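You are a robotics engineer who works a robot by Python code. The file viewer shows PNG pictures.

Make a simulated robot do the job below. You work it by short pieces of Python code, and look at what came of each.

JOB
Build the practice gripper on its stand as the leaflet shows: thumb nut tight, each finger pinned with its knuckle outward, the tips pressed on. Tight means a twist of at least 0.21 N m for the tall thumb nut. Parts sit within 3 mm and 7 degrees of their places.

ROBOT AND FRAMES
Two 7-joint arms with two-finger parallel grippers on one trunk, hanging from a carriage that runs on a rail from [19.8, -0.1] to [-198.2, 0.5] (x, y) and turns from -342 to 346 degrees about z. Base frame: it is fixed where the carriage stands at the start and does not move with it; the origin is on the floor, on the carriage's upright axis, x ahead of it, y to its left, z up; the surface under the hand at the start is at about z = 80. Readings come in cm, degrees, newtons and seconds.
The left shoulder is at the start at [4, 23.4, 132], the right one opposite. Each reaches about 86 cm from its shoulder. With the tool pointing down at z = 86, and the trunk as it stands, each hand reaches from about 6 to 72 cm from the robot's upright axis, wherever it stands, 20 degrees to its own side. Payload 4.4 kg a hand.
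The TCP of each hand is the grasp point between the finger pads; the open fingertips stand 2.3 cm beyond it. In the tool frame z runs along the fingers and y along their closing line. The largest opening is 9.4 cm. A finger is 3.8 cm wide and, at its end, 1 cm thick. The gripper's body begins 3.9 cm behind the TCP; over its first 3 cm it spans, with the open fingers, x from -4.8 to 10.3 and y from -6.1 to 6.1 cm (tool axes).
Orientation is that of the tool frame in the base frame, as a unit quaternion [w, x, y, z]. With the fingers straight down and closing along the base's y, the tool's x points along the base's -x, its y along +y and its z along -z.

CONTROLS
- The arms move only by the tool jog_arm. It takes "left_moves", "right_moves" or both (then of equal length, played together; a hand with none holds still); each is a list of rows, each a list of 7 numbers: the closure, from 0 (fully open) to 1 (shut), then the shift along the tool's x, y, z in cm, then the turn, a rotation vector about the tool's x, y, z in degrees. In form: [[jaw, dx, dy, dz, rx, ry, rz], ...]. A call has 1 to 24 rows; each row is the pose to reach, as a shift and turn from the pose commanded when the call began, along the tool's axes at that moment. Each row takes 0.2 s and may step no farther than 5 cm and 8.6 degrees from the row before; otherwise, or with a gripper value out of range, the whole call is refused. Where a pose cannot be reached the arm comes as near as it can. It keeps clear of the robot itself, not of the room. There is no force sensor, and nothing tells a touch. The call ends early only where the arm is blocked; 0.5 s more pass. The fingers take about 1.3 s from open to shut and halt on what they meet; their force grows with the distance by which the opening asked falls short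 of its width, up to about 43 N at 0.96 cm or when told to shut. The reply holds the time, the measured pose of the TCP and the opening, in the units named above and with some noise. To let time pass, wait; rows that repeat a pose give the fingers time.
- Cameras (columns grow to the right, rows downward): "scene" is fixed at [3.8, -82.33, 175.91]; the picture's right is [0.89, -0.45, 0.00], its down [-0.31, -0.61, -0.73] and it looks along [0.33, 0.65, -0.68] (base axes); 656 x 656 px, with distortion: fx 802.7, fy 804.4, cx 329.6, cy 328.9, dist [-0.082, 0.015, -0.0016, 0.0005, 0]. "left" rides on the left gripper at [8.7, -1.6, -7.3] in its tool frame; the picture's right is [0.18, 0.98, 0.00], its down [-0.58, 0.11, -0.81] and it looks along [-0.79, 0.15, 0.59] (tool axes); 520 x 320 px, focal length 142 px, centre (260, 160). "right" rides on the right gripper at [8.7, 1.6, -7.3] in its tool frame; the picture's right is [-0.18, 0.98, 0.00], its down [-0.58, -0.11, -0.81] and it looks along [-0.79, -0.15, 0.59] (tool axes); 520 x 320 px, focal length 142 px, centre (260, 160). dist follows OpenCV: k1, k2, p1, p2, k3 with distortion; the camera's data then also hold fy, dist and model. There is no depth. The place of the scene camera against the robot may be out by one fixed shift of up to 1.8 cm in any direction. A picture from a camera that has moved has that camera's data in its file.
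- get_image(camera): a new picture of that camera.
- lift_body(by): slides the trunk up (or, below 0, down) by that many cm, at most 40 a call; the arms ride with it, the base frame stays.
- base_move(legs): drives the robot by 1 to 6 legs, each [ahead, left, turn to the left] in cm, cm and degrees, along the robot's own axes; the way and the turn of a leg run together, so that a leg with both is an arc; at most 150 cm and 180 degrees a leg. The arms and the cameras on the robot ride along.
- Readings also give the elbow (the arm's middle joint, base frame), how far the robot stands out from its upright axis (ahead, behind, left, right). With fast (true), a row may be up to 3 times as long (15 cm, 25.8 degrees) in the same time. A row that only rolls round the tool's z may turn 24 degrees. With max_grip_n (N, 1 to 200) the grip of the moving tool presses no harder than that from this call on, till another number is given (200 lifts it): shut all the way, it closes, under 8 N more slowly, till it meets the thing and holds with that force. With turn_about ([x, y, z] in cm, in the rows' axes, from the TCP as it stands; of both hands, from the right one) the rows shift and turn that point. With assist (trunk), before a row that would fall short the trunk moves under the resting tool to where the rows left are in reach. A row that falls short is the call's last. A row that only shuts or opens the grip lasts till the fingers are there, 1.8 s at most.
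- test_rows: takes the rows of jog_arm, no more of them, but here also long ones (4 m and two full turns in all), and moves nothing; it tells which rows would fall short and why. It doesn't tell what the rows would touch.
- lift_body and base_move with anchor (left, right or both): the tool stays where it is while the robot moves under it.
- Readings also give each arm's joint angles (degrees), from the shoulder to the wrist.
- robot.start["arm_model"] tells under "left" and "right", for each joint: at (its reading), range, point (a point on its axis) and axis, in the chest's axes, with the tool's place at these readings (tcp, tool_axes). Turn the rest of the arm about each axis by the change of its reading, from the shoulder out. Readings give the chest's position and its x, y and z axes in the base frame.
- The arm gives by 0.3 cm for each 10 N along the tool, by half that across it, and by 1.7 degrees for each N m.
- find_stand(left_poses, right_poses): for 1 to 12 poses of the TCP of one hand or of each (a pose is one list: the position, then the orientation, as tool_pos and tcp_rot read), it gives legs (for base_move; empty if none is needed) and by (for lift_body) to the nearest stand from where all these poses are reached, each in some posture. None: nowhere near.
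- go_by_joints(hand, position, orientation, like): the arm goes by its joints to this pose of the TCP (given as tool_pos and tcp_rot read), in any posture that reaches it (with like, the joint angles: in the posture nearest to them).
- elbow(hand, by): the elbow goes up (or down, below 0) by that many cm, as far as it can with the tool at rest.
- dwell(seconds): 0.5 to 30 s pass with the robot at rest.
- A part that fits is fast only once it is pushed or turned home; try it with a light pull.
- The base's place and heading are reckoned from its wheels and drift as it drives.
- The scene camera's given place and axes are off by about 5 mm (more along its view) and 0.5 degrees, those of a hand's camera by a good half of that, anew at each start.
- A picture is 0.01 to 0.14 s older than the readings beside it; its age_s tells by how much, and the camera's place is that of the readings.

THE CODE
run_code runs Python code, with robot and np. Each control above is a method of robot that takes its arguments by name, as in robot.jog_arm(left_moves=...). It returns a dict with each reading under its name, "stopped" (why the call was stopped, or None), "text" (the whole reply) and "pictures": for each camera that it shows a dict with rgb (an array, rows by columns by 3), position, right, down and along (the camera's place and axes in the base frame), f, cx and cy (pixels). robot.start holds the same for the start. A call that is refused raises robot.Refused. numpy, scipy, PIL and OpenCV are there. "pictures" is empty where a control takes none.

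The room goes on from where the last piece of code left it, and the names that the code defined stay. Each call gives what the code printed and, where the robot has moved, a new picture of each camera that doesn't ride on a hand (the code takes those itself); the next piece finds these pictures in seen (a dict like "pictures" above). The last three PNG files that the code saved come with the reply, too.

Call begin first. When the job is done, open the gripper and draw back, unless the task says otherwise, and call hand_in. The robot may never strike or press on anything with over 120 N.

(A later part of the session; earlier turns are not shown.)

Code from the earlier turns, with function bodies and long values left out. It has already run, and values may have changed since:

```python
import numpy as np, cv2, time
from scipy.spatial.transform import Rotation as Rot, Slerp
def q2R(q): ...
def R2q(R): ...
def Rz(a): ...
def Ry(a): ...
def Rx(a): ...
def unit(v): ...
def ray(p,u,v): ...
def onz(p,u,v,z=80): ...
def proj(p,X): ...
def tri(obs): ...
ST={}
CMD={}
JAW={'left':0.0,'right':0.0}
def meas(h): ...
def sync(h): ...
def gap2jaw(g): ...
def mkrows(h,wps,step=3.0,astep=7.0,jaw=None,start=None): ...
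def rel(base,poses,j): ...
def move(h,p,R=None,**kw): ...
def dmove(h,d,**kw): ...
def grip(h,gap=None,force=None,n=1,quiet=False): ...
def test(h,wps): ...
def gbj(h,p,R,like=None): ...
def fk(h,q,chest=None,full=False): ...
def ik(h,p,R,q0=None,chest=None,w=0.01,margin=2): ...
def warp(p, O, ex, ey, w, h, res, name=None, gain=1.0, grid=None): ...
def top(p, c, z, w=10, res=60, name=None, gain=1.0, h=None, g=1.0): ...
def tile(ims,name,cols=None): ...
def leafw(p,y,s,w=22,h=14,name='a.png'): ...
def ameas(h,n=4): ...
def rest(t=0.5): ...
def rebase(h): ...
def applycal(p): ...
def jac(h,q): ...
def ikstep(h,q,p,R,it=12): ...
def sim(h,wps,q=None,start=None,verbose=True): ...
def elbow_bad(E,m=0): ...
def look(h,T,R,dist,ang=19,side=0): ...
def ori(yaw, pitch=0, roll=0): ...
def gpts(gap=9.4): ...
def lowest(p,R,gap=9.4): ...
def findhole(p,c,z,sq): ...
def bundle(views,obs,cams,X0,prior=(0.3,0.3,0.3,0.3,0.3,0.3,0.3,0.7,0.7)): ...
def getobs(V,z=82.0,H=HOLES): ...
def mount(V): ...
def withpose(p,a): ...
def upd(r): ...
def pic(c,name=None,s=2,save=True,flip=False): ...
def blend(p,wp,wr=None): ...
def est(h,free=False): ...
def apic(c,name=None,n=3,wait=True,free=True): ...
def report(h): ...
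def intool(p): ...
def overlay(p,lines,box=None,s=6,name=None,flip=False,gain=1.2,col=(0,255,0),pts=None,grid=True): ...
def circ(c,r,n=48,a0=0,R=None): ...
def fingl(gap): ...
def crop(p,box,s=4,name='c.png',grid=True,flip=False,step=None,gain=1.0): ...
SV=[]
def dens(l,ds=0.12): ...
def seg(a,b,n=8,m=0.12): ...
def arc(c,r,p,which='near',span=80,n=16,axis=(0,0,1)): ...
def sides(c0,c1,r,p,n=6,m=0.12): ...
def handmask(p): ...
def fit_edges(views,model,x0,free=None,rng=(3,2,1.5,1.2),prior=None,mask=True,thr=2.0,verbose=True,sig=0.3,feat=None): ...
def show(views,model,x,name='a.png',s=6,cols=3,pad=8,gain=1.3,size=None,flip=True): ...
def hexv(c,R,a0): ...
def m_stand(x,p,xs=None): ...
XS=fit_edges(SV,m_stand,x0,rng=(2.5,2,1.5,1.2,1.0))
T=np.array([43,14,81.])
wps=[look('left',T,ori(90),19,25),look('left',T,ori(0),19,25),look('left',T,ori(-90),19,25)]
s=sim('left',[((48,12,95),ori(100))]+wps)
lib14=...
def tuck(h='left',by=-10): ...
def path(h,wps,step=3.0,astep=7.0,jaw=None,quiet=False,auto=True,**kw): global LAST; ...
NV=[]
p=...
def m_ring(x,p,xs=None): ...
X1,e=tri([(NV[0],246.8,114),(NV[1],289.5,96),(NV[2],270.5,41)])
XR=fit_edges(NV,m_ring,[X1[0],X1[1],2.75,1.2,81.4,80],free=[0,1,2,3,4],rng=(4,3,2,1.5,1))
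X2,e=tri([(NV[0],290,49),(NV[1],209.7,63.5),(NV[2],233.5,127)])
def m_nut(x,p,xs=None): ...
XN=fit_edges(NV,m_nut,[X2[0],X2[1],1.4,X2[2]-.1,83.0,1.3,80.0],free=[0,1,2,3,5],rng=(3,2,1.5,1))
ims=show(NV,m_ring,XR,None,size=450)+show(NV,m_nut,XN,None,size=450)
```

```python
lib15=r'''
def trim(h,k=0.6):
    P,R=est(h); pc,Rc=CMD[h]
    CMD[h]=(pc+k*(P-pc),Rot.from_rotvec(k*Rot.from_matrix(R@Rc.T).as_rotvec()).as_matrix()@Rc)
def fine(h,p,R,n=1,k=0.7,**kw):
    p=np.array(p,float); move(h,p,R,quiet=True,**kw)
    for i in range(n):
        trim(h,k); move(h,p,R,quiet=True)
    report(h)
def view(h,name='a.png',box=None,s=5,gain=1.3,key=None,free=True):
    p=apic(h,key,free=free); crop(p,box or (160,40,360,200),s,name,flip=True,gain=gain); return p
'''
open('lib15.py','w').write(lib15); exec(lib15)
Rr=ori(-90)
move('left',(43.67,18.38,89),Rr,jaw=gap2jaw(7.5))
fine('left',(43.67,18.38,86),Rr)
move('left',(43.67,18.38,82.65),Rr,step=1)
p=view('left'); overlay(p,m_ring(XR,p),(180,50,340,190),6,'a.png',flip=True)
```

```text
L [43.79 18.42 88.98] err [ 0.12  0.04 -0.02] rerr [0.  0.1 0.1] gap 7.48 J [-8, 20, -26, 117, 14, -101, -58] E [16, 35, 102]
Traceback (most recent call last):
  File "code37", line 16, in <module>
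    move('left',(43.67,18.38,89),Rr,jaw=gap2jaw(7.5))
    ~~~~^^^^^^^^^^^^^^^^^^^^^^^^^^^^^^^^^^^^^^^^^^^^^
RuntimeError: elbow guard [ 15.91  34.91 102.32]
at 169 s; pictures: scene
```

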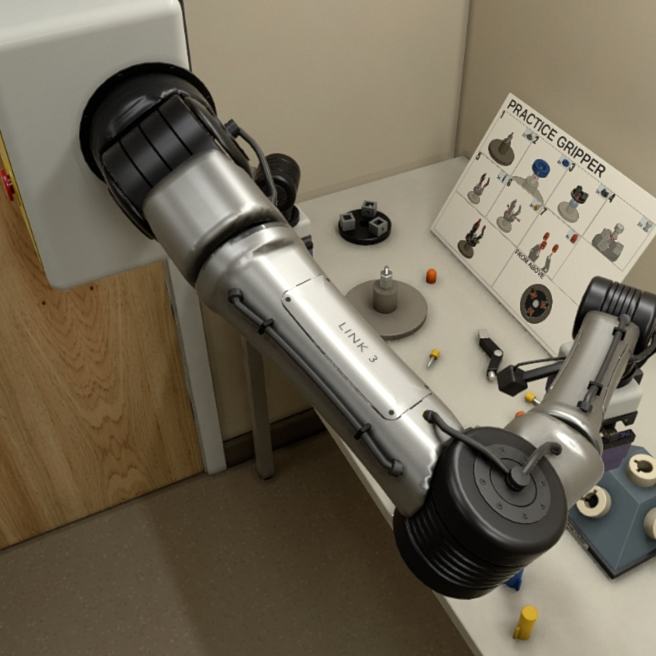

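```python
print(ST['chest position'],ST['stands out'])
r=upd(robot.elbow(hand='left',by=-10)); print(r['text'])
r=upd(robot.elbow(hand='left',by=-2)); report('left')
def swivel(h,q=None,n=14,d=5):
    q=np.array(q if q is not None else ST[h+'_joint angles'],float); P,R,J,pts=jac(h,q); out=[]
    for s in(-1,1):
        qq=q.copy(); prev=None; o=[]
        for i in range(n):
            J=jac(h,qq)[2]; v=np.linalg.svd(J)[2][-1]
            if prev is None: v=v*np.sign(v[2])*s
            elif v@prev<0: v=-v
            prev=v; qq,e,pts=ikstep(h,qq+v*d*2,P,R); o.append((qq.copy(),e,pts[3]))
        out=(o[::-1] if s<0 else out+o)
    return out
for q,e,E in swivel('left',n=7): print(q.round(0),round(e,2),E.round(1))
```

```text
[14.0, 0.02, 137.93] [47.1, 9.4, 42.4, 65.4]
clock: 169.7
left_tool_pos: [43.93, 18.49, 88.97]
left_tcp_rot: [-0.001, 0.706, 0.708, -0.001]
left_finger_gap: 7.48
left_joint angles: [-10.4, 14.5, -20.7, 117.0, 9.9, -101.9, -64.6]
left_elbow: [14.32, 31.56, 101.54]
left hand out of reach, approached as far as the arm can: row 1
right_tool_pos: [55.94, -42.01, 103.86]
right_tcp_rot: [0.001, 0.087, 0.996, 0.002]
right_finger_gap: 9.38
right_joint angles: [28.2, 68.6, -44.7, 109.2, 67.4, -83.0, 43.6]
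right_elbow: [27.64, -57.47, 125.14]
trunk travel left (down, up): [-51.7, 25.3]
robot x, y, heading: [14.03, 0.16, 0.1]
stands out: [47.1, 9.4, 38.7, 65.4]
chest position: [14.01, 0.03, 137.98]
chest axes: [[1.0, 0.002, 0.0001], [-0.002, 1.0, 0.0002], [-0.0001, -0.0002, 1.0]]
L [43.78 18.42 88.95] err [ 0.11  0.04 -0.05] rerr [0.  0.2 0.1] gap 7.48 J [-13, 7, -14, 117, 4, -103, -74] E [13, 27, 101]
[  7.  37. -49. 117.  29. -92. -35.] 0.0 [ 23.7  44.1 107. ]
[  3.  34. -43. 117.  26. -94. -40.] 0.0 [ 21.7  42.4 105.7]
[ -1.  30. -38. 117.  23. -96. -45.] 0.0 [ 19.8  40.5 104.5]
[ -4.  26. -33. 117.  19. -98. -50.] 0.0 [ 18.   38.3 103.4]
[  -7.   21.  -28.  117.   16. -100.  -56.] 0.0 [ 16.3  35.8 102.5]
[ -10.   17.  -23.  117.   12. -101.  -62.] 0.0 [ 14.9  33.1 101.8]
[ -11.   12.  -18.  117.    8. -102.  -68.] 0.0 [ 13.6  30.2 101.3]
[ -14.    2.  -10.  117.   -1. -103.  -80.] 0.0 [ 11.9  24.1 100.9]
[ -15.   -3.   -6.  117.   -5. -103.  -86.] 0.0 [ 11.5  20.9 101. ]
[ -15.   -9.   -2.  117.   -9. -102.  -92.] 0.0 [ 11.4  17.6 101.4]
[ -15.  -14.    2.  117.  -13. -101.  -98.] 0.0 [ 11.5  14.4 102.1]
[ -15.  -19.    6.  117.  -17.  -99. -104.] 0.0 [ 12.   11.3 102.9]
[ -14.  -23.    9.  117.  -20.  -98. -108.] 0.0 [ 12.5   9.3 103.6]
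[ -14.  -23.    9.  117.  -20.  -98. -108.] 0.0 [ 12.5   9.3 103.6]
at 171 s; pictures: scene
```

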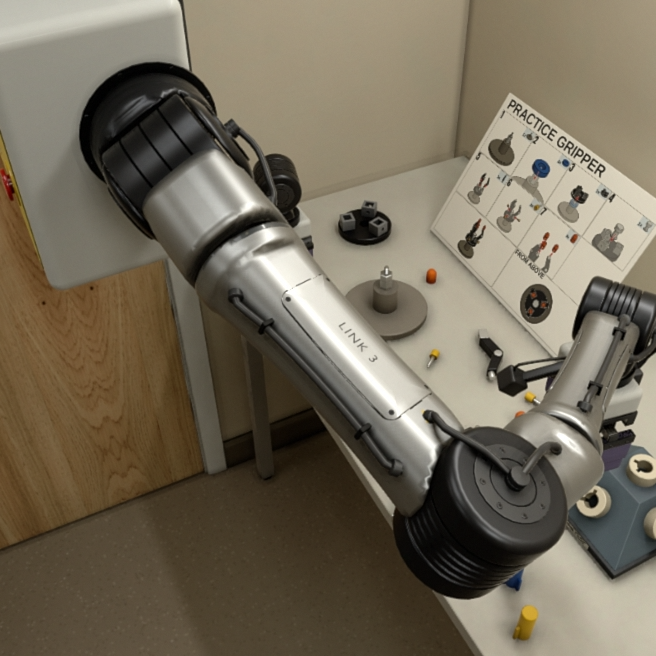

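```python
lib16=r'''
def tuck(h='left',ymax=27.5):
    for i in range(4):
        y0=ST[h+'_elbow'][1]
        r=upd(robot.elbow(hand=h,by=-10 if i==0 and ST[h+'_elbow'][2]>105 else -3))
        if r['stopped']: print('elbow',r['stopped'])
        if ST[h+'_elbow'][1]<ymax or ST[h+'_elbow'][1]>y0-0.8: break
def path(h,wps,step=3.0,astep=7.0,jaw=None,quiet=False,auto=True,**kw):
    global LAST
    if jaw is not None: JAW[h]=jaw
    poses=mkrows(h,wps,step,astep)
    big=np.linalg.norm(poses[-1][0]-CMD[h][0])>1.5 or len(poses)>2
    def safe_n():
        q=np.array(ST[h+'_joint angles'],float); E0=jac(h,q)[3][3]
        for i,(p,R) in enumerate(poses[:24]):
            q,e,pts=ikstep(h,q,p,R)
            if elbow_bad(pts[3],1.5) and (pts[3][1]>E0[1]+.3 or pts[3][2]<E0[2]-.3): return i
            if elbow_bad(pts[3],7) and i>=5: return i+1
        return 24
    while poses:
        n=safe_n() if big else 24
        if n<min(2,len(poses)) and h=='left' and auto:
            tuck(); n=safe_n()
        if n==0: report(h); raise RuntimeError('elbow would get too near')
        ch,poses=poses[:n],poses[n:]
        E0=np.array(ST[h+'_elbow'])
        r=upd(robot.jog_arm(**{h+'_moves':rel(CMD[h],ch,JAW[h])},**kw)); LAST=r
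        CMD[h]=ch[-1]
        odd=[l for l in r['text'].split('\n') if not any(l.startswith(k) for k in ('clock','left_','right_','trunk travel','robot x','stands out','chest','left joints allow','right joints allow'))]
        if odd: print(odd)
        if r['stopped'] or 'short' in r['text'] or 'out of reach' in r['text']:
            print('STOPPED',r['stopped']); report(h); sync(h); raise RuntimeError('move not completed')
        E=np.array(ST[h+'_elbow'])
        if elbow_bad(E,-0.5) and (E[1]>E0[1]+.6 or E[2]<E0[2]-.6):
            report(h); raise RuntimeError('elbow guard %s'%E)
    if not quiet: report(h)
    return True
'''
open('lib16.py','w').write(lib16); exec(lib16)
fine('left',(43.67,18.38,86),Rr)
move('left',(43.67,18.38,82.65),Rr,step=1)
p=view('left'); overlay(p,m_ring(XR,p),(180,50,340,190),6,'a.png',flip=True)
```

```text
L [43.7  18.38 86.1 ] err [ 0.03 -0.    0.1 ] rerr [-0.   0.1  0.2] gap 7.48 J [-13, 7, -15, 112, 4, -98, -74] E [12, 28, 101]
L [43.65 18.49 82.57] err [-0.02  0.11 -0.08] rerr [-0.   0.1  0.2] gap 7.48 J [-13, 7, -15, 106, 3, -92, -74] E [12, 27, 101]
at 174 s; pictures: scene, a.png
```

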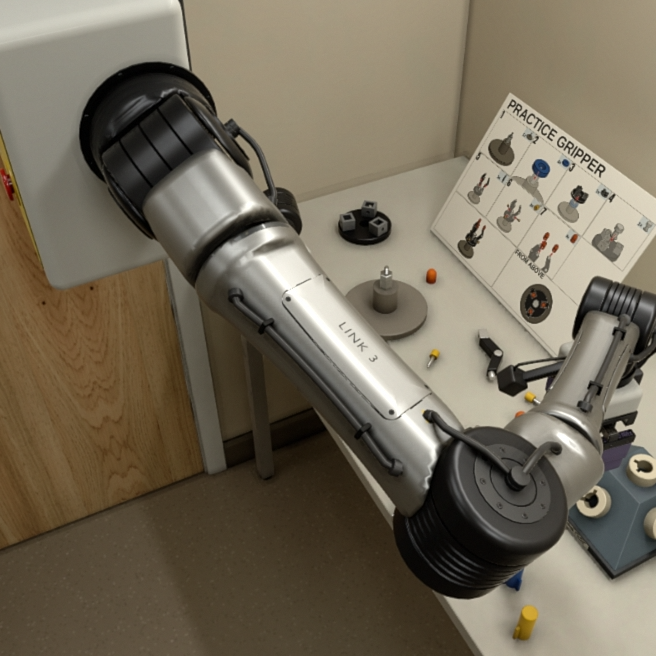

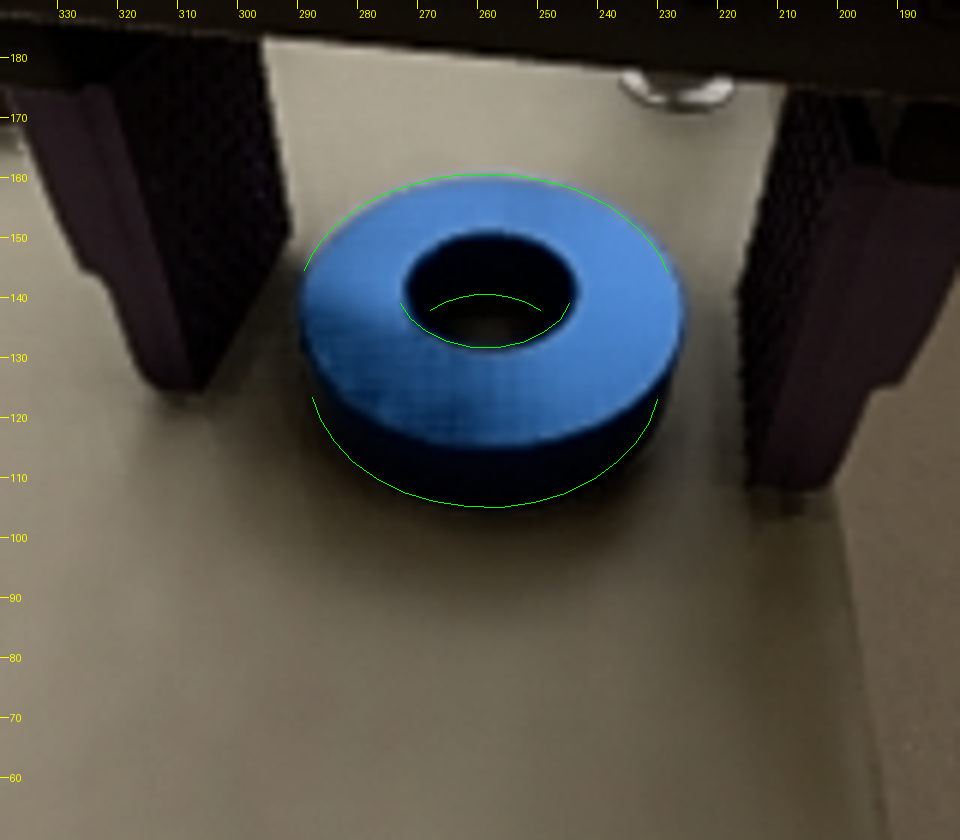

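```python
grip('left',None,force=20)
Pg=est('left',True); print(Pg[0], Pg[1].T@(np.array([43.67,18.38,80])-Pg[0]))
move('left',(43.67,18.38,90),Rr,step=1.5)
move('left',(50,13,95),Rr)
p=apic('left','ringheld'); q=intool(p)
def m_ringT(x,p,xs=None):
    cx,cy,R,r,z,z0=x
    return [arc((cx,cy,z),R,p,'far',55,24),arc((cx,cy,z0),R,p,'near',60,16),arc((cx,cy,z),R,p,'near',60,16),arc((cx,cy,z),r,p,'near',70,10),arc((cx,cy,z),r,p,'far',70,10),arc((cx,cy,z0),r,p,'far',45,8)]
xr=fit_edges([q],m_ringT,[0,0,2.74,1.27,1.1,2.6],free=[0,1,2,3,5],mask=False)
show([q],m_ringT,xr,'a.png',s=8,pad=25)
```

```text
L [43.68 18.5  82.6 ] err [ 0.01  0.12 -0.05] rerr [ 0.   0.1 -0.4] gap 5.44 J [-13, 7, -15, 106, 3, -92, -74] E [12, 27, 101]
[43.68 18.47 82.61] [-0.09 -0.01  2.61]
L [43.62 18.53 90.01] err [-0.05  0.15  0.01] rerr [ 0.1  0.1 -0.3] gap 5.44 J [-13, 7, -14, 119, 4, -105, -74] E [13, 27, 101]
L [49.9  13.02 95.1 ] err [-0.1   0.02  0.1 ] rerr [ 0.   0.2 -0.3] gap 5.44 J [0, 0, -18, 115, 0, -115, -72] E [21, 23, 100]
fit [ 0.08 -0.04  2.74  1.25  1.1   2.32] sd [0.01 0.01 0.01 0.01 0.02] medpx 0.17 n 82
at 179 s; pictures: scene, a.png
```

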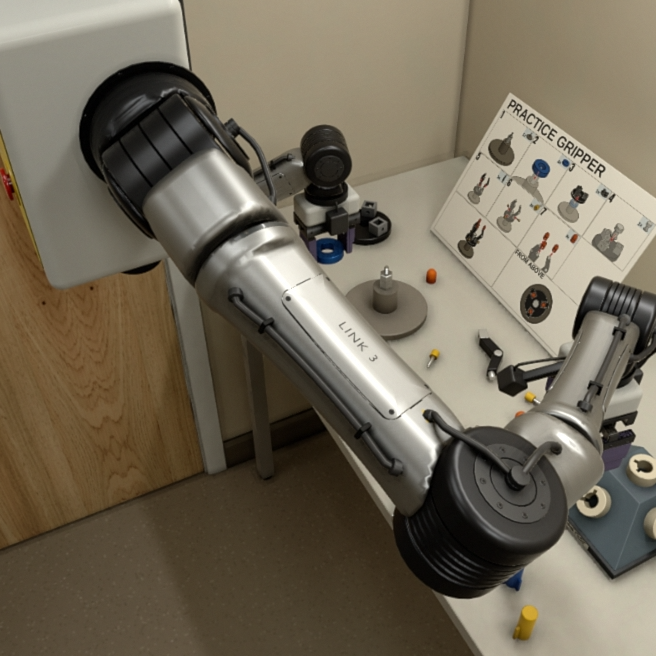

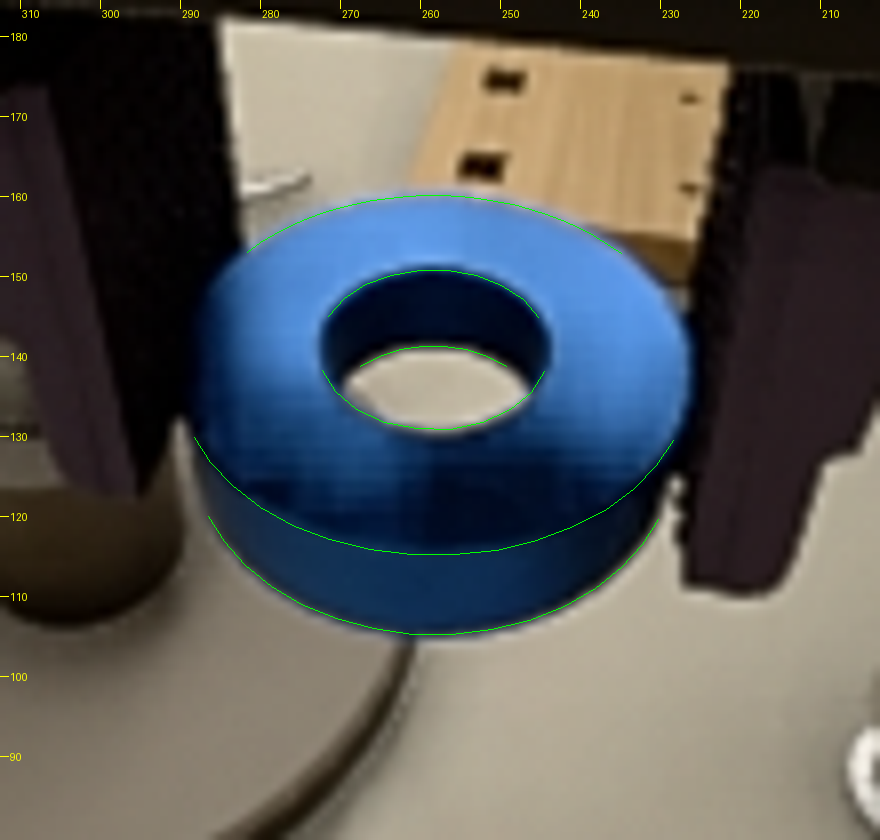

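```python
SX,SY=XS[0],XS[1]
Rr=ori(-60)
move('left',(SX,SY,95),Rr)
fine('left',(SX,SY,93.2),Rr)
def m_post(x,p,xs=None):
    cx,cy,Rb,zb,rp,zp=x[:6]
    return [arc((cx,cy,zp),rp,p,'near',85,24),arc((cx,cy,zb),rp,p,'near',70,14)]+sides((cx,cy,zb),(cx,cy,zp-.5),rp,p)
p=apic('left'); x=fit_edges([p],m_post,XS[:6],free=[0,1])
print('stand in tool',p['pose'][1].T@(np.array([x[0],x[1],88.85])-p['pose'][0]))
overlay(p,m_post(x,p),(200,30,320,170),6,'a.png',flip=True)
```

```text
L [58.43  7.87 95.34] err [-0.1   0.05  0.34] rerr [-0.1  0.2 -0.3] gap 5.44 J [41, 24, -68, 98, 46, -93, 3] E [42, 36, 112]
L [58.48  7.84 93.24] err [-0.06  0.02  0.04] rerr [ 0.3 -0.   0.1] gap 5.44 J [40, 23, -69, 95, 44, -91, 3] E [42, 36, 111]
fit [58.53  7.82  7.4  81.6   2.18 86.04] sd [0.01 0.01] medpx 0.08 n 49
stand in tool [-0.04  0.02  4.4 ]
at 184 s; pictures: scene, a.png
```

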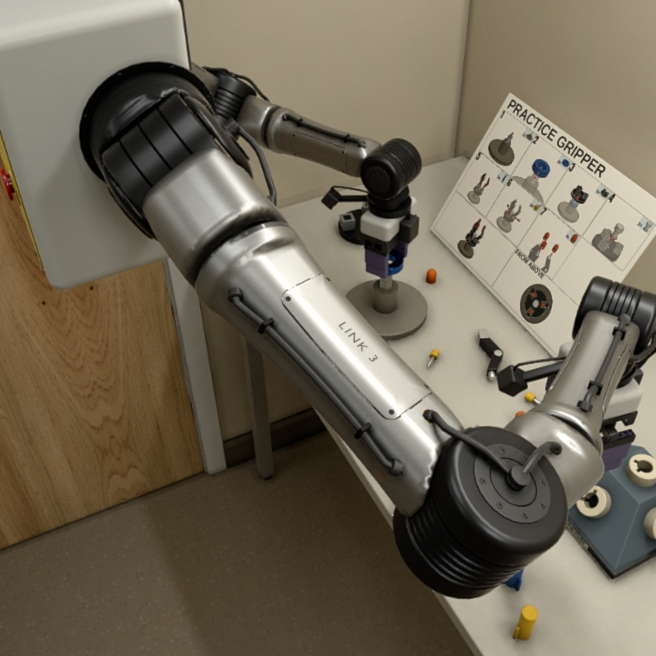

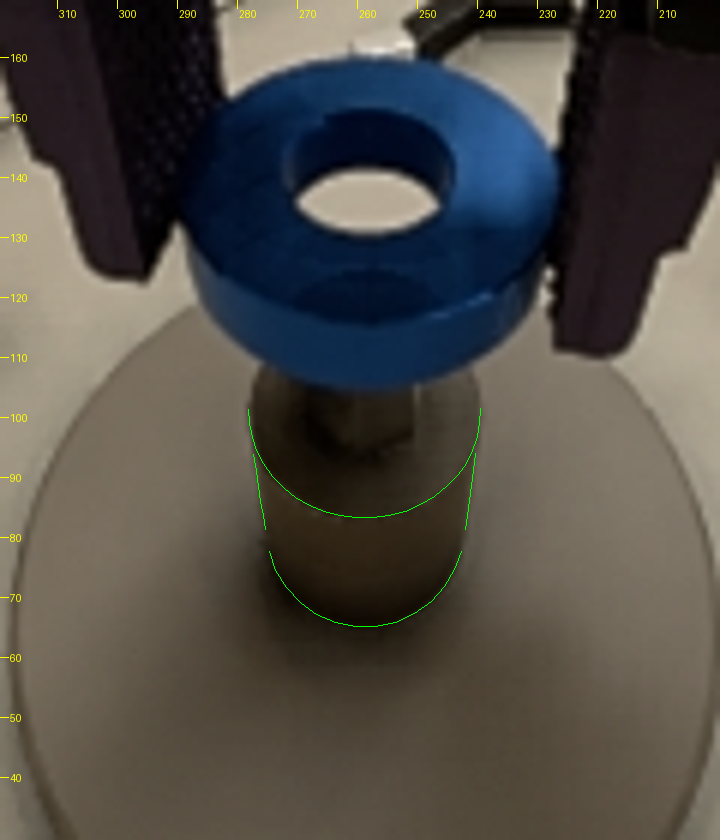

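```python
for z in (91.8,91.2,90.5,89.5,88.8):
    move('left',(SX,SY,z),Rr,step=0.4)
p=view('left',box=(200,50,320,190),s=6)
```

```text
L [58.58  7.8  91.77] err [ 0.05 -0.02 -0.03] rerr [ 0.3 -0.   0.1] gap 5.44 J [39, 23, -69, 93, 44, -89, 2] E [42, 35, 111]
L [58.56  7.84 91.2 ] err [ 0.03  0.02 -0.  ] rerr [0.3 0.  0.1] gap 5.44 J [38, 23, -69, 92, 43, -88, 1] E [41, 35, 111]
L [58.62  7.85 90.49] err [ 0.08  0.03 -0.01] rerr [ 0.3 -0.1  0.1] gap 5.44 J [38, 22, -70, 91, 43, -87, 1] E [41, 35, 111]
L [58.61  7.87 89.42] err [ 0.07  0.05 -0.08] rerr [0.3 0.  0.1] gap 5.44 J [38, 22, -70, 89, 42, -86, 0] E [41, 34, 110]
L [58.6   7.86 88.71] err [ 0.06  0.04 -0.09] rerr [0.3 0.  0.1] gap 5.44 J [37, 22, -70, 88, 42, -85, 0] E [41, 35, 111]
at 189 s; pictures: scene, a.png
```

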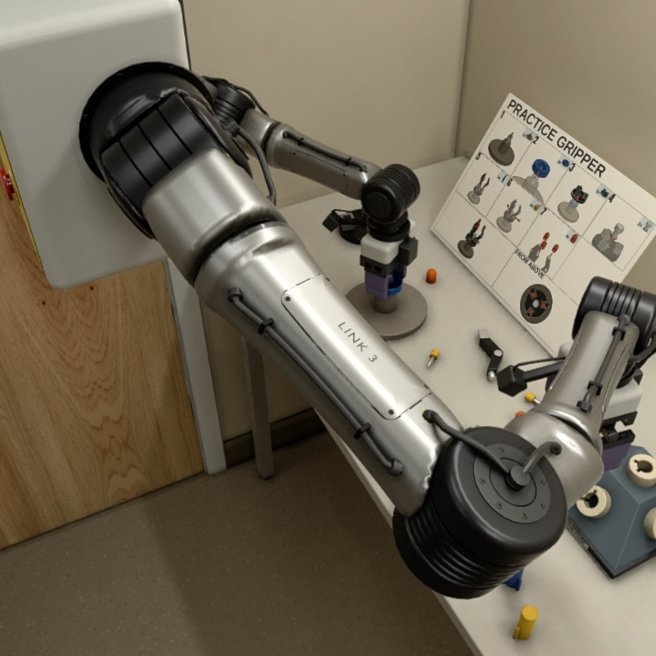

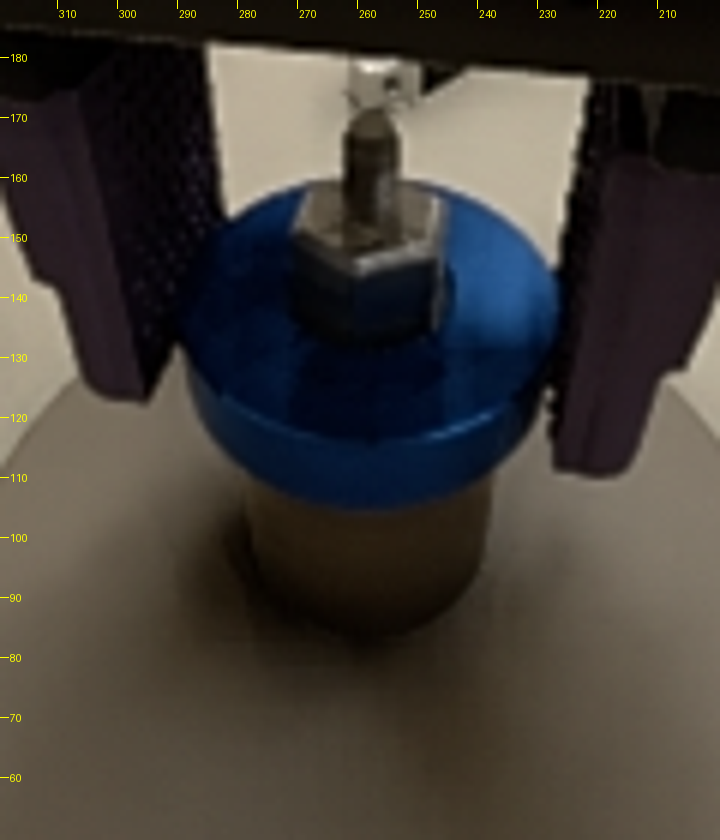

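```python
for z in (88.55,88.3):
    move('left',(SX,SY,z),Rr,step=0.3)
move('left',(SX,SY,88.55),Rr,step=0.3)
grip('left',8.0)
move('left',(SX,SY,94),Rr,step=1.5)
p=apic('left'); x=fit_edges([p],lambda x,p,xs=None:m_ring(x,p)[:2],[SX,SY,2.74,1.27,87.4,86.0],free=[0,1,4]); 
overlay(p,m_ring(x,p),(200,40,320,160),6,'a.png',flip=True)
```

```text
L [58.66  7.9  88.63] err [0.12 0.08 0.08] rerr [0.3 0.1 0.1] gap 5.44 J [37, 22, -70, 88, 42, -85, 0] E [40, 35, 110]
L [58.59  7.86 88.6 ] err [0.06 0.04 0.3 ] rerr [0.1 0.  0.1] gap 5.44 J [37, 22, -70, 88, 42, -85, 0] E [40, 35, 110]
L [58.59  7.86 88.6 ] err [0.06 0.04 0.05] rerr [0.2 0.  0.1] gap 5.44 J [37, 22, -70, 88, 42, -85, 0] E [40, 35, 110]
L [58.63  7.89 88.47] err [ 0.09  0.07 -0.08] rerr [0.2 0.  0.1] gap 8.08 J [37, 22, -70, 88, 42, -85, 0] E [40, 35, 110]
L [58.61  7.84 93.95] err [ 0.07  0.01 -0.05] rerr [ 0.1 -0.2  0.1] gap 8.08 J [40, 24, -69, 96, 45, -91, 3] E [42, 36, 112]
fit [58.61  7.74  2.74  1.27 87.41 86.  ] sd [0.01 0.01 0.02] medpx 0.07 n 39
at 193 s; pictures: scene, a.png
```

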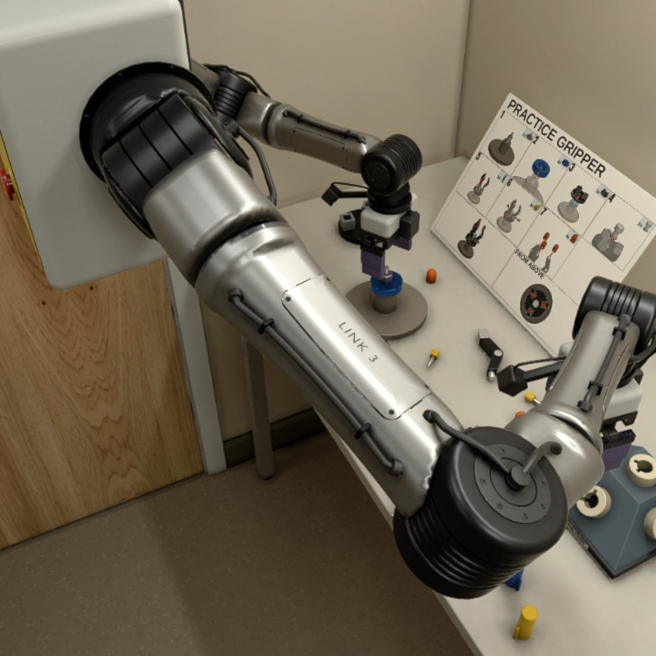

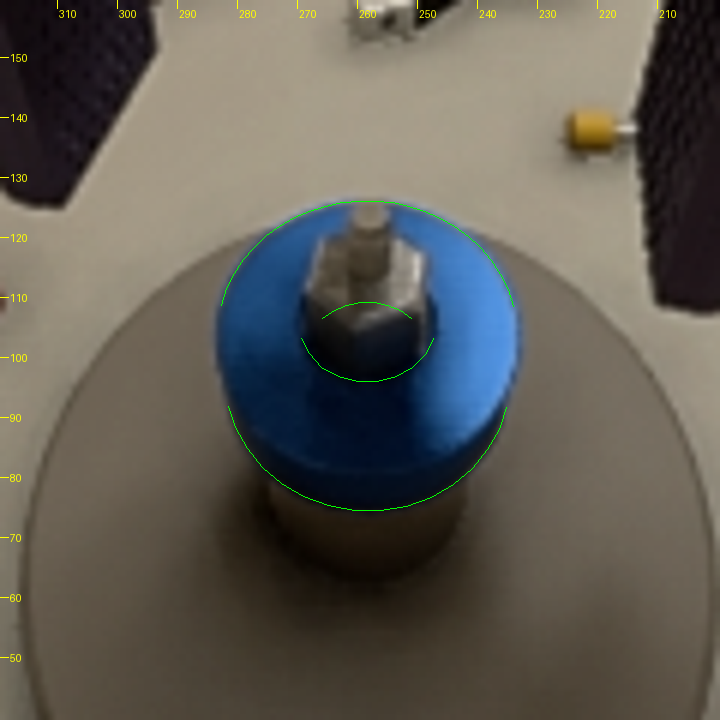

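```python
def elbow_bad(E,m=0): return E[1]>38.5-m or (E[1]>33-m and E[0]<35 and E[2]<117) or (E[2]<95+m/3 and E[0]>28)
tuck(); report('left')
T=np.array([67,31,82.])
wps=[look('left',T,ori(y),17.5,25) for y in (-40,20,80,140)]
for w in wps: print(w[0],lowest(*w))
s=sim('left',[((62,18,94),ori(-40))]+wps); print(np.array([np.r_[o[2],o[0][5]] for o in s])[::4].round(0))
```

```text
L [58.61  7.86 93.91] err [ 0.07  0.04 -0.09] rerr [ 0.1 -0.   0.1] gap 8.08 J [17, 5, -32, 96, 14, -108, -26] E [32, 25, 103]
[68.36 30.58 90.53] 88.23191442880865
[68.05 31.97 90.53] 88.23191442880865
[66.69 32.39 90.53] 88.23191442880865
[65.64 31.42 90.53] 88.23191442880865
sim left maxerr 0.00 elbow y 17.1 33.9 zmin 103.0 end q [ 25. -12.  31.  81. -23. -97. 112.] elbow [ 36.  17. 106.]
[[  32.   26.  103. -108.]
 [  32.   30.  104. -105.]
 [  36.   34.  107.  -95.]
 [  36.   32.  106.  -97.]
 [  35.   30.  105.  -98.]
 [  35.   27.  105.  -99.]
 [  35.   25.  105.  -99.]
 [  35.   22.  105.  -99.]
 [  36.   19.  105.  -98.]]
at 194 s; pictures: scene
```

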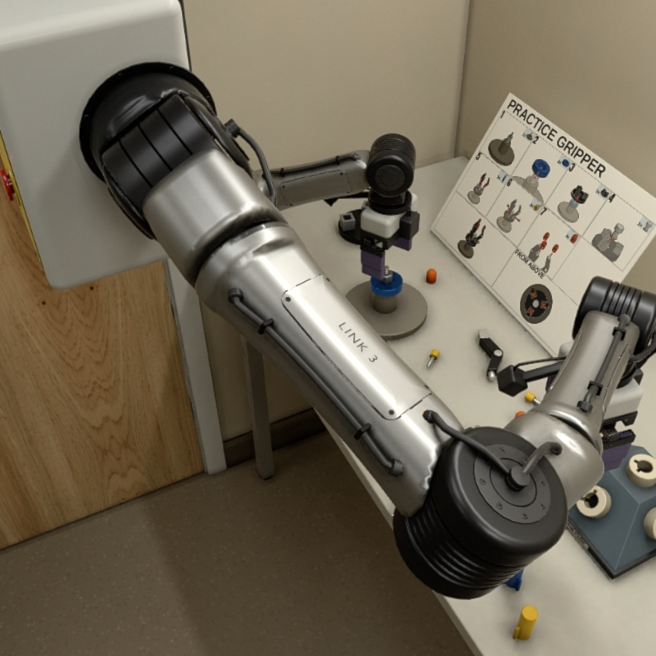

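```python
move('left',(62,18,94),ori(-40),jaw=0)
PV=[];ims=[]
for k,w in enumerate(wps):
    move('left',*w)
    p=apic('left',f'pa{k}',n=5); PV.append(p)
    ims.append(crop(p,(200,10,320,140),5,None,flip=True,gain=2.0))
tile(ims,'a.png',2)
```

```text
L [62.   18.1  93.95] err [-0.    0.1  -0.05] rerr [-0.  0.  0.] gap 9.39 J [17, 10, -20, 94, 16, -107, -19] E [32, 29, 103]
L [68.39 30.71 90.36] err [ 0.03  0.13 -0.17] rerr [ 0.2 -0.1  0. ] gap 9.39 J [24, 7, 2, 74, 5, -98, -44] E [36, 28, 105]
L [68.14 32.07 90.54] err [0.09 0.1  0.  ] rerr [-0.1 -0.   0.3] gap 9.39 J [26, -3, 19, 74, -10, -98, 3] E [37, 23, 105]
L [66.79 32.42 90.55] err [0.1  0.03 0.02] rerr [-0.1 -0.3  0. ] gap 9.39 J [28, -12, 34, 78, -24, -95, 51] E [38, 17, 107]
L [65.64 31.47 90.58] err [0.   0.05 0.04] rerr [ 0.2 -0.2  0.4] gap 9.39 J [27, -15, 36, 81, -27, -95, 109] E [37, 15, 107]
at 207 s; pictures: scene, a.png
```

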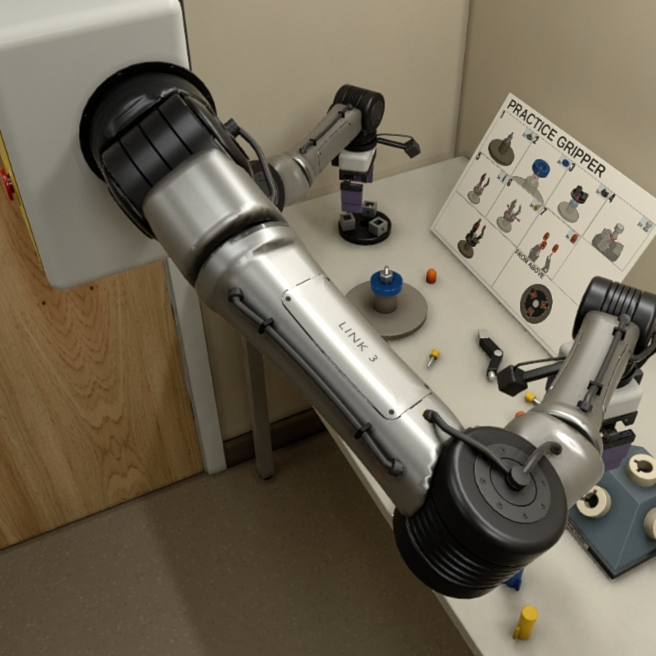

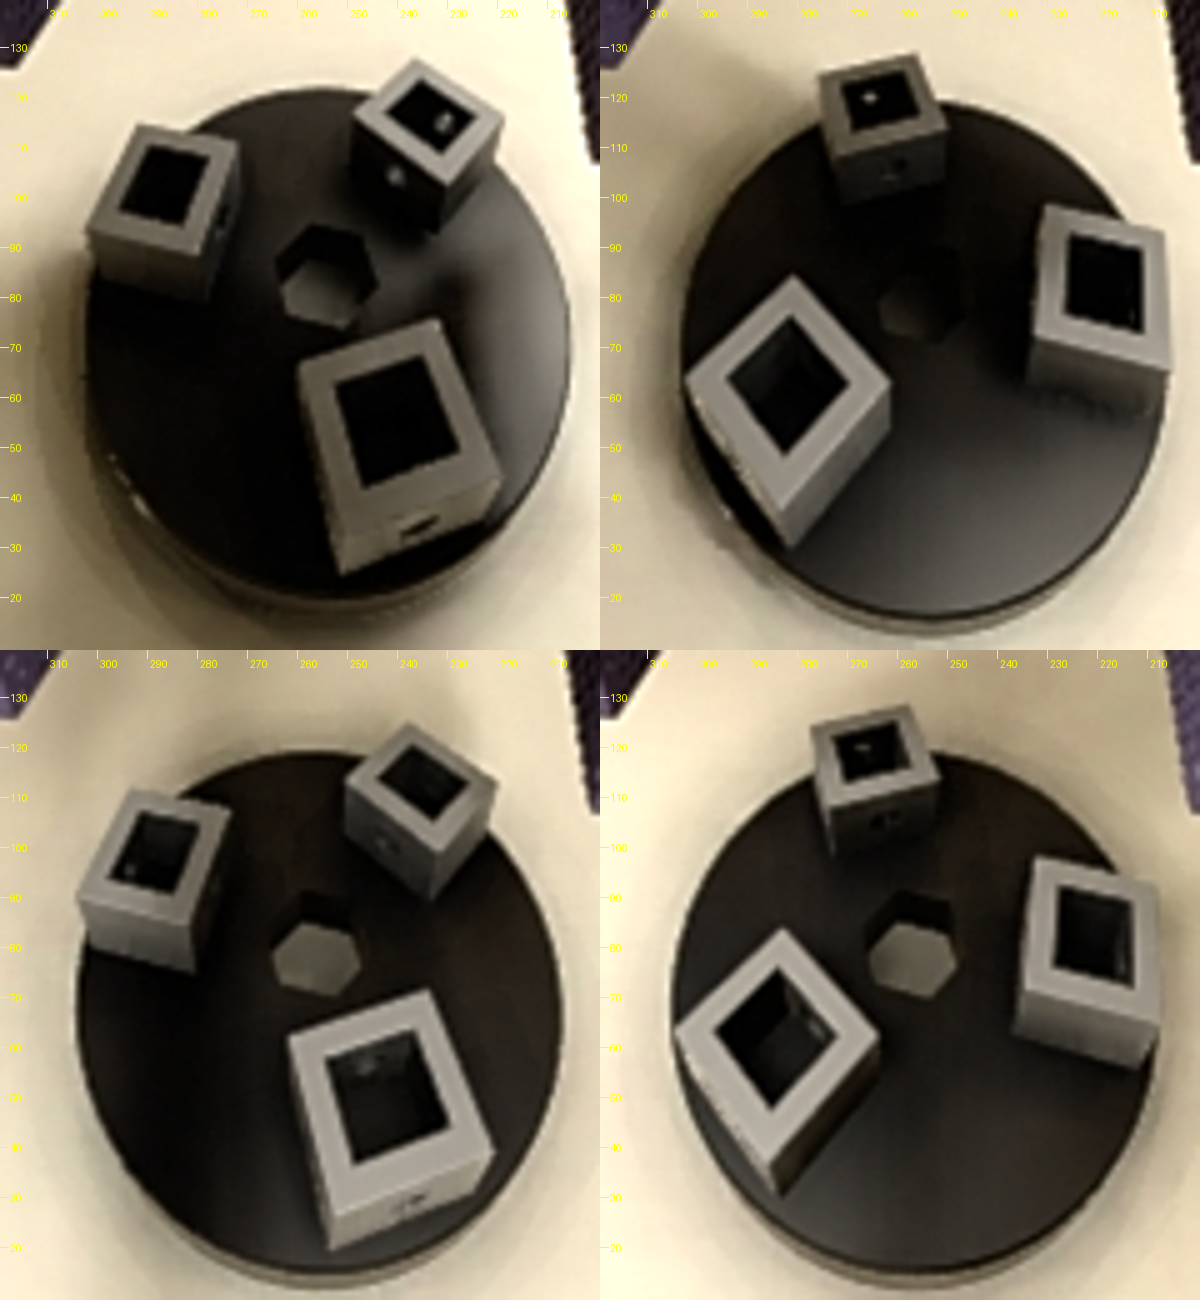

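```python
A,e=tri([(PV[0],286.5,103),(PV[1],224,83),(PV[2],240,50.5),(PV[3],285,61.5)]); print(A,e)
A,e=tri([(PV[0],286.5,103),(PV[1],219,83),(PV[2],242,50.5),(PV[3],285,61.5)]); print(A,e)
Hh,e=tri([(PV[0],254,84),(PV[2],256.2,81),(PV[3],257,81)]); print(Hh,e)
tile([top(p,(67.2,31),83.8,w=12,res=40,gain=2.0) for p in PV]+[top(p,(67.2,31),81.4,w=12,res=40,gain=3.0) for p in PV[2:]],'a.png',3)
```

```text
[68.7  29.14 82.81] [4.48092213308994, 1.2612163964121783, 1.4030572102581973, 1.9271972251599694]
[68.66 29.01 83.04] [4.598174375755292, 1.5563531252847609, 1.3891524476090888, 1.7671260040935397]
[67.04 30.87 81.56] [0.009825495698818095, 0.01689909889107304, 0.01641170876643731]
at 207 s; pictures: a.png
```

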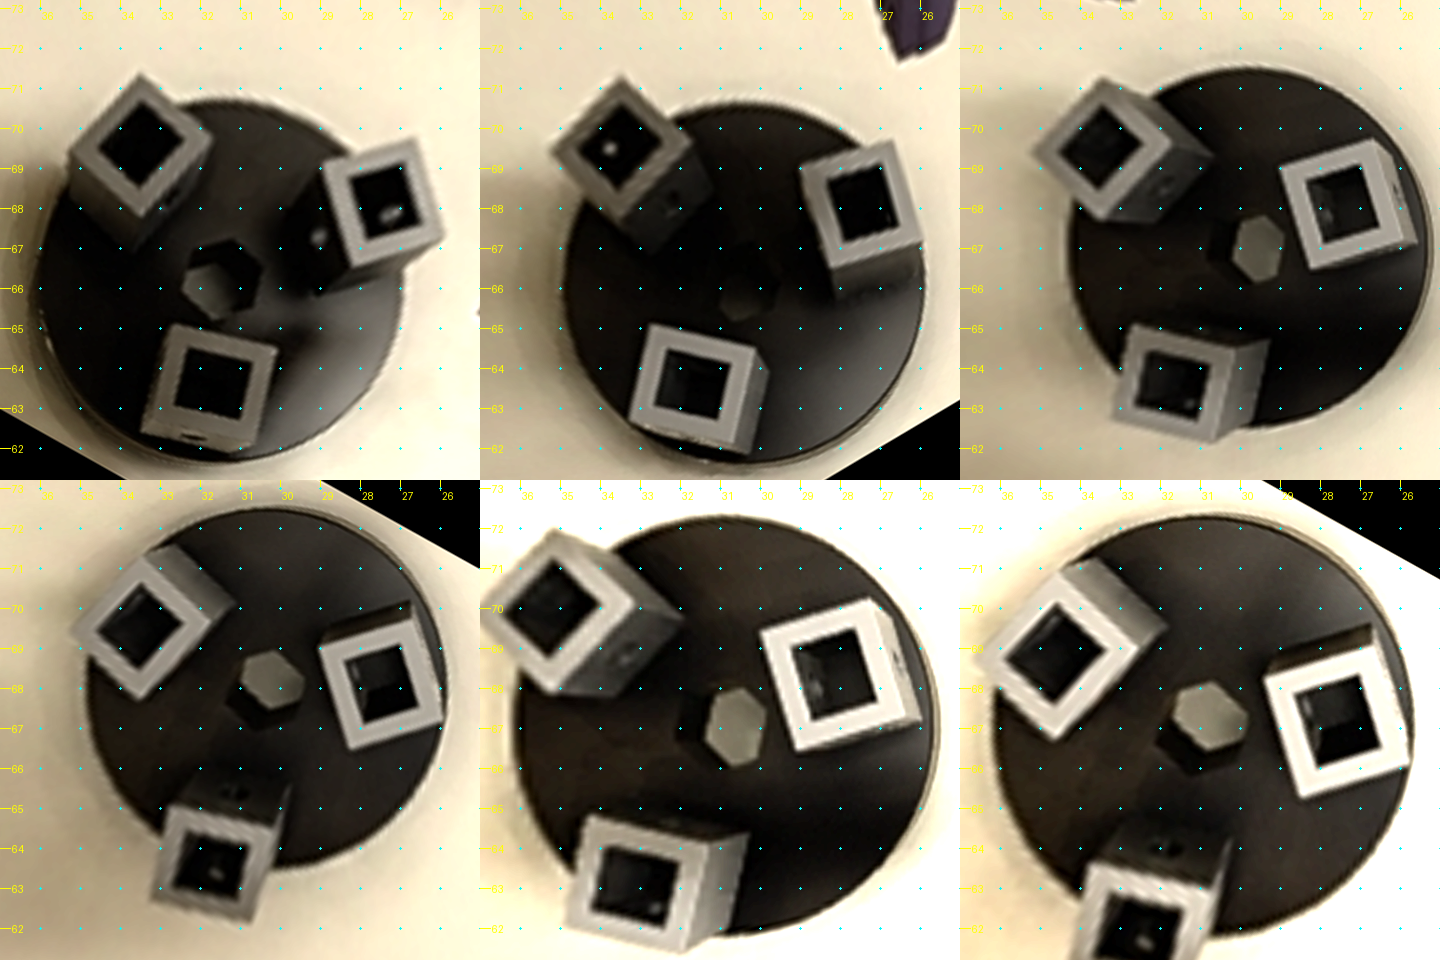

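```python
def palm_local(g,cam,parts='all'):
    # g: R,zd,rs,zs,a,b,ia,ib,Rh,dh ; palm frame: origin at the bottom centre, x toward socket 0
    R,zd,rs,zs,a,b,ia,ib,Rh,dh=g; P={'position':cam}
    L=[arc((0,0,zd),R,P,'far',100,50)] if parts=='all' else []
    for k in range(3):
        M=Rz(120*k)
        for (u,v) in((a,b),(ia,ib)):
            c=np.array([(rs-u,-v,zs),(rs+u,-v,zs),(rs+u,v,zs),(rs-u,v,zs),(rs-u,-v,zs)])@M.T
            L+=[seg(c[i],c[i+1],8) for i in range(4)]
    return L
def hex_local(g,cam,cam0):
    R,zd,rs,zs,a,b,ia,ib,Rh,dh=g; L=[]
    H1=hexv((0,0,zd),Rh,dh);H0=hexv((0,0,0),Rh,dh); d=unit(cam0*[1,1,0])
    for k in range(6):
        an=np.radians(30+60*k+30); n=np.array([np.cos(an),np.sin(an),0])
        if n@d>0.3: L.append(seg(H1[k],H1[k+1],6))
        if n@d<-0.6: L.append(seg(H0[k],H0[k+1],6))
    return L
def m_palm(x,p,xs=None,hexa=True):
    xs=x if xs is None else xs
    M=Rz(x[3]); o=np.array(x[:3]); cam=M.T@(p['position']-o); cam0=Rz(xs[3]).T@(p['position']-np.array(xs[:3]))
    L=palm_local(x[4:],cam)+(hex_local(x[4:],cam,cam0) if hexa else [])
    return [l@M.T+o for l in L]
x0=[67.05,30.9,80,46,5.2,1.5,3.6,3.7,1.2,1.3,0.72,0.82,1.2,30]
XP=fit_edges(PV,m_palm,x0,free=[0,1]+list(range(3,14)),rng=(2.5,2,1.5,1.2))
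show(PV,m_palm,XP,'a.png',s=6,cols=2,gain=2.2)
```

```text
fit [67.07 30.87 80.   46.85  5.27  1.44  3.57  3.84  1.25  1.35  0.7   0.79  1.23 31.69] sd [0.   0.   0.04 0.02 0.03 0.   0.01 0.   0.   0.   0.   0.01 1.97] medpx 0.20 n 993
at 207 s; pictures: a.png
```

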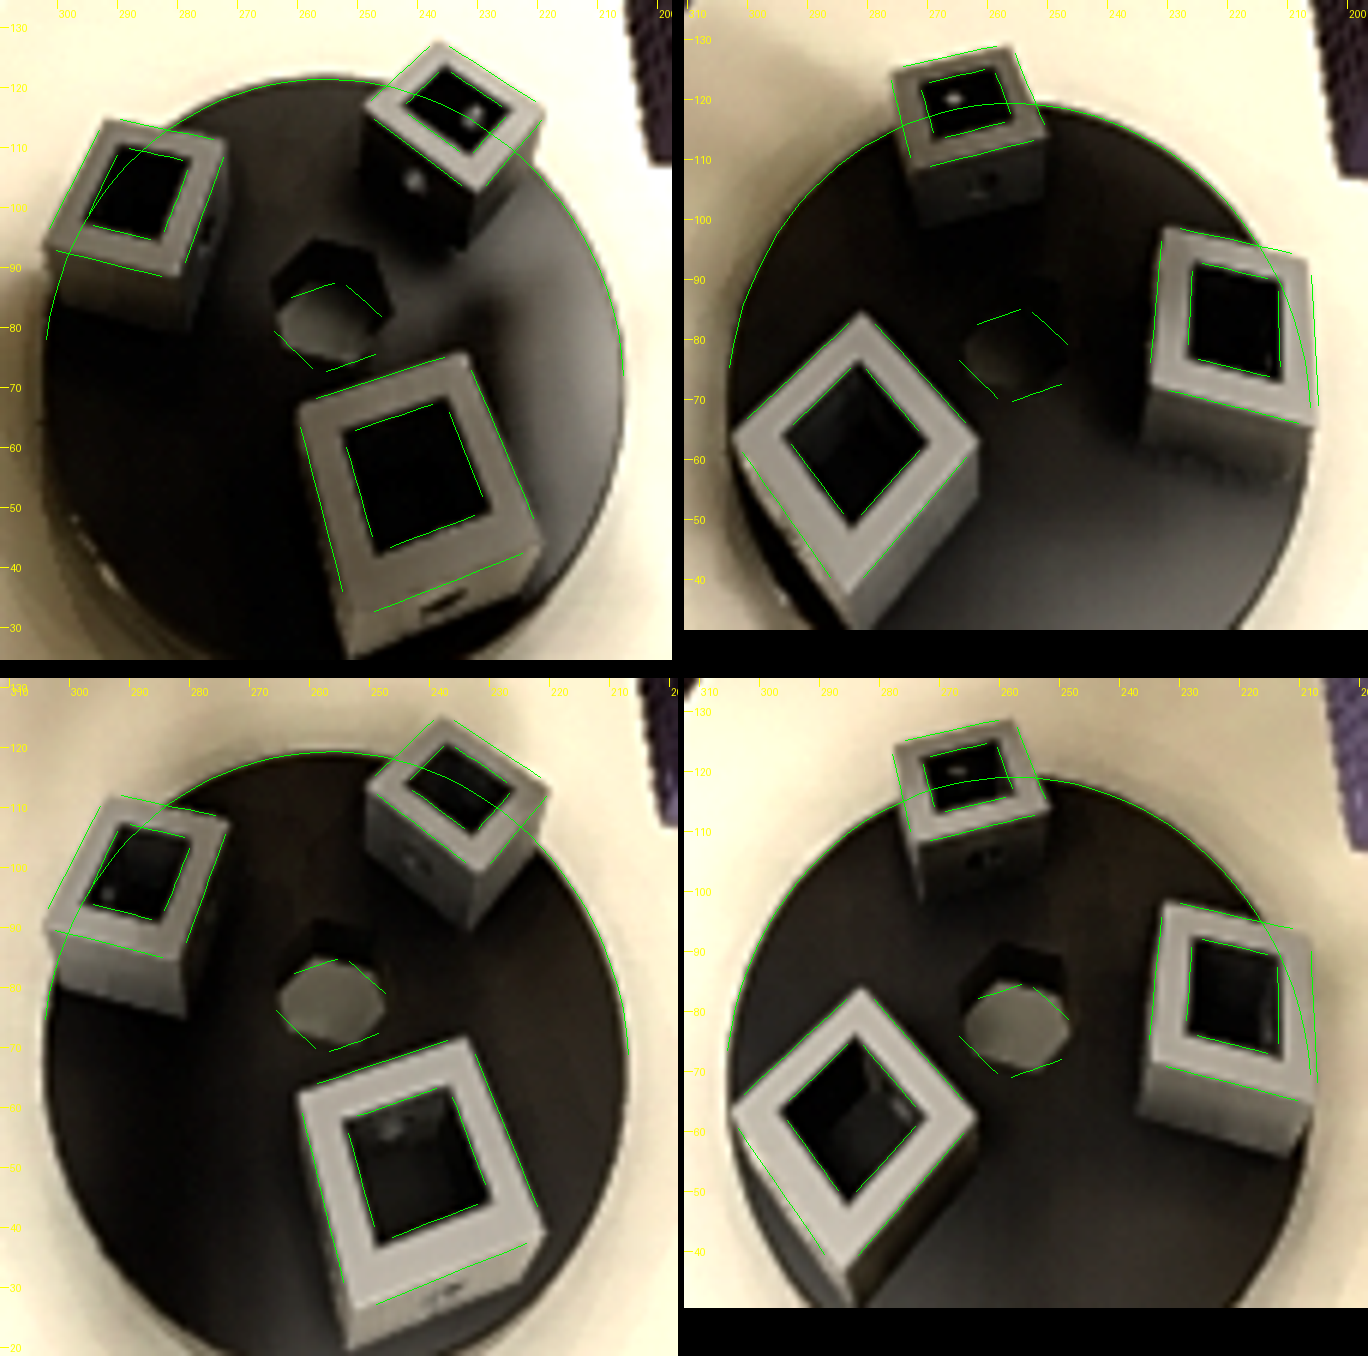

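```python
def hex_local(g,cam,cam0):
    R,zd,rs,zs,a,b,ia,ib,Rh,dh=g; L=[]
    H1=hexv((0,0,zd),Rh,dh);H0=hexv((0,0,0),Rh,dh); d=unit(cam0*[1,1,0])
    for k in range(6):
        an=np.radians(30+60*k); n=np.array([np.cos(an),np.sin(an),0])
        if n@d>0.3: L.append(seg(H1[k],H1[k+1],6))
        if n@d<-0.6: L.append(seg(H0[k],H0[k+1],6))
    return L
x0=XP.copy(); x0[13]=0; x0[12]=1.17
XP=fit_edges(PV,m_palm,x0,free=[0,1]+list(range(3,14)),rng=(2,1.5,1.2))
show(PV,lambda x,p:m_palm(x,p)[25:],XP,'a.png',s=12,cols=4,gain=3,pad=6)
# hex angle of the stand, from more pictures
def m_hex(x,p,xs=None): return m_stand(x,p,xs)[5:-3]
for k in range(5): fit_edges([SV[k]],m_hex,XS,free=[0,1,6,8],rng=(1.5,1.2))
```

```text
fit [67.07 30.87 80.   46.85  5.15  1.68  3.57  3.84  1.25  1.35  0.7   0.79  1.23  0.04] sd [0.   0.   0.04 0.02 0.03 0.   0.01 0.   0.   0.   0.   0.01 0.91] medpx 0.20 n 1028
fit [58.55  7.83  7.4  81.6   2.18 86.04  1.   88.84 58.26  0.39 90.19] sd [0.01 0.01 0.01 2.05] medpx 0.28 n 48
fit [58.53  7.88  7.4  81.6   2.18 86.04  1.02 88.84 65.01  0.39 90.19] sd [0.01 0.02 0.01 1.96] medpx 0.24 n 43
fit [58.59  7.76  7.4  81.6   2.18 86.04  1.02 88.84 60.58  0.39 90.19] sd [0.01 0.02 0.01 2.13] medpx 0.24 n 40
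fit [58.48  7.85  7.4  81.6   2.18 86.04  1.07 88.84 60.66  0.39 90.19] sd [0.01 0.01 0.01 1.63] medpx 0.13 n 36
fit [58.61  7.83  7.4  81.6   2.18 86.04  1.09 88.84 57.05  0.39 90.19] sd [0.02 0.02 0.02 1.75] medpx 0.29 n 32
at 207 s; pictures: a.png
```

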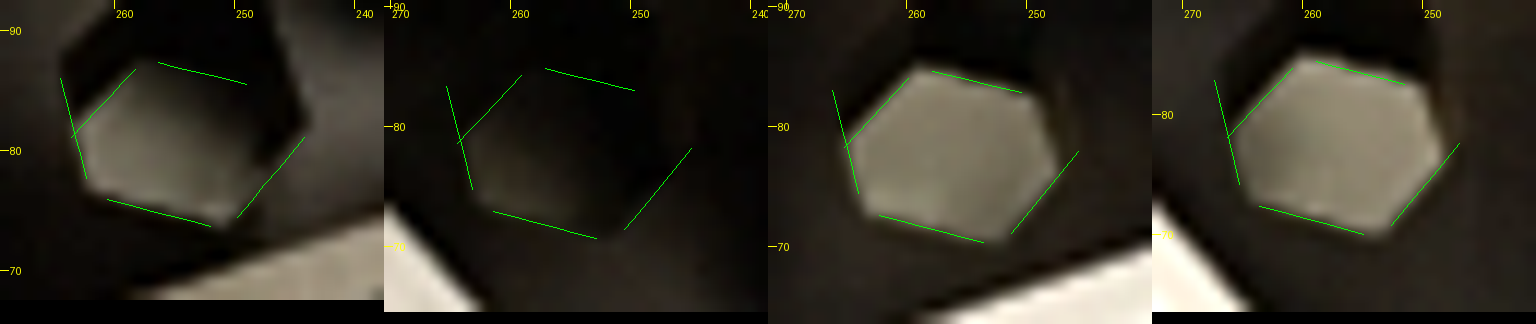

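```python
GP=np.array([5.2,1.6,3.58,3.84,1.25,1.35,0.7,0.79,1.23,0])
Rg=ori(46.85); c=np.array([67.07,30.87,0])+Rz(46.85)@[3.2,0,0]
move('left',c+[0,0,90],Rg,jaw=gap2jaw(4.6))
fine('left',c+[0,0,87],Rg)
move('left',c+[0,0,84.2],Rg,step=1)
p=apic('left'); overlay(p,m_palm(XP,p),(180,20,340,190),6,'a.png',flip=True,gain=2)
```

```text
L [69.41 33.28 90.14] err [0.15 0.08 0.14] rerr [0.2 0.1 0. ] gap 4.61 J [27, 2, 15, 69, -5, -96, 32] E [38, 25, 106]
L [69.32 33.21 87.02] err [0.06 0.   0.02] rerr [-0.  -0.3 -0.3] gap 4.61 J [27, 2, 15, 64, -5, -90, 32] E [38, 26, 106]
L [69.32 33.19 84.25] err [ 0.06 -0.01  0.05] rerr [-0.1 -0.3 -0.3] gap 4.61 J [28, 2, 15, 58, -5, -85, 33] E [38, 26, 106]
at 214 s; pictures: scene, a.png
```

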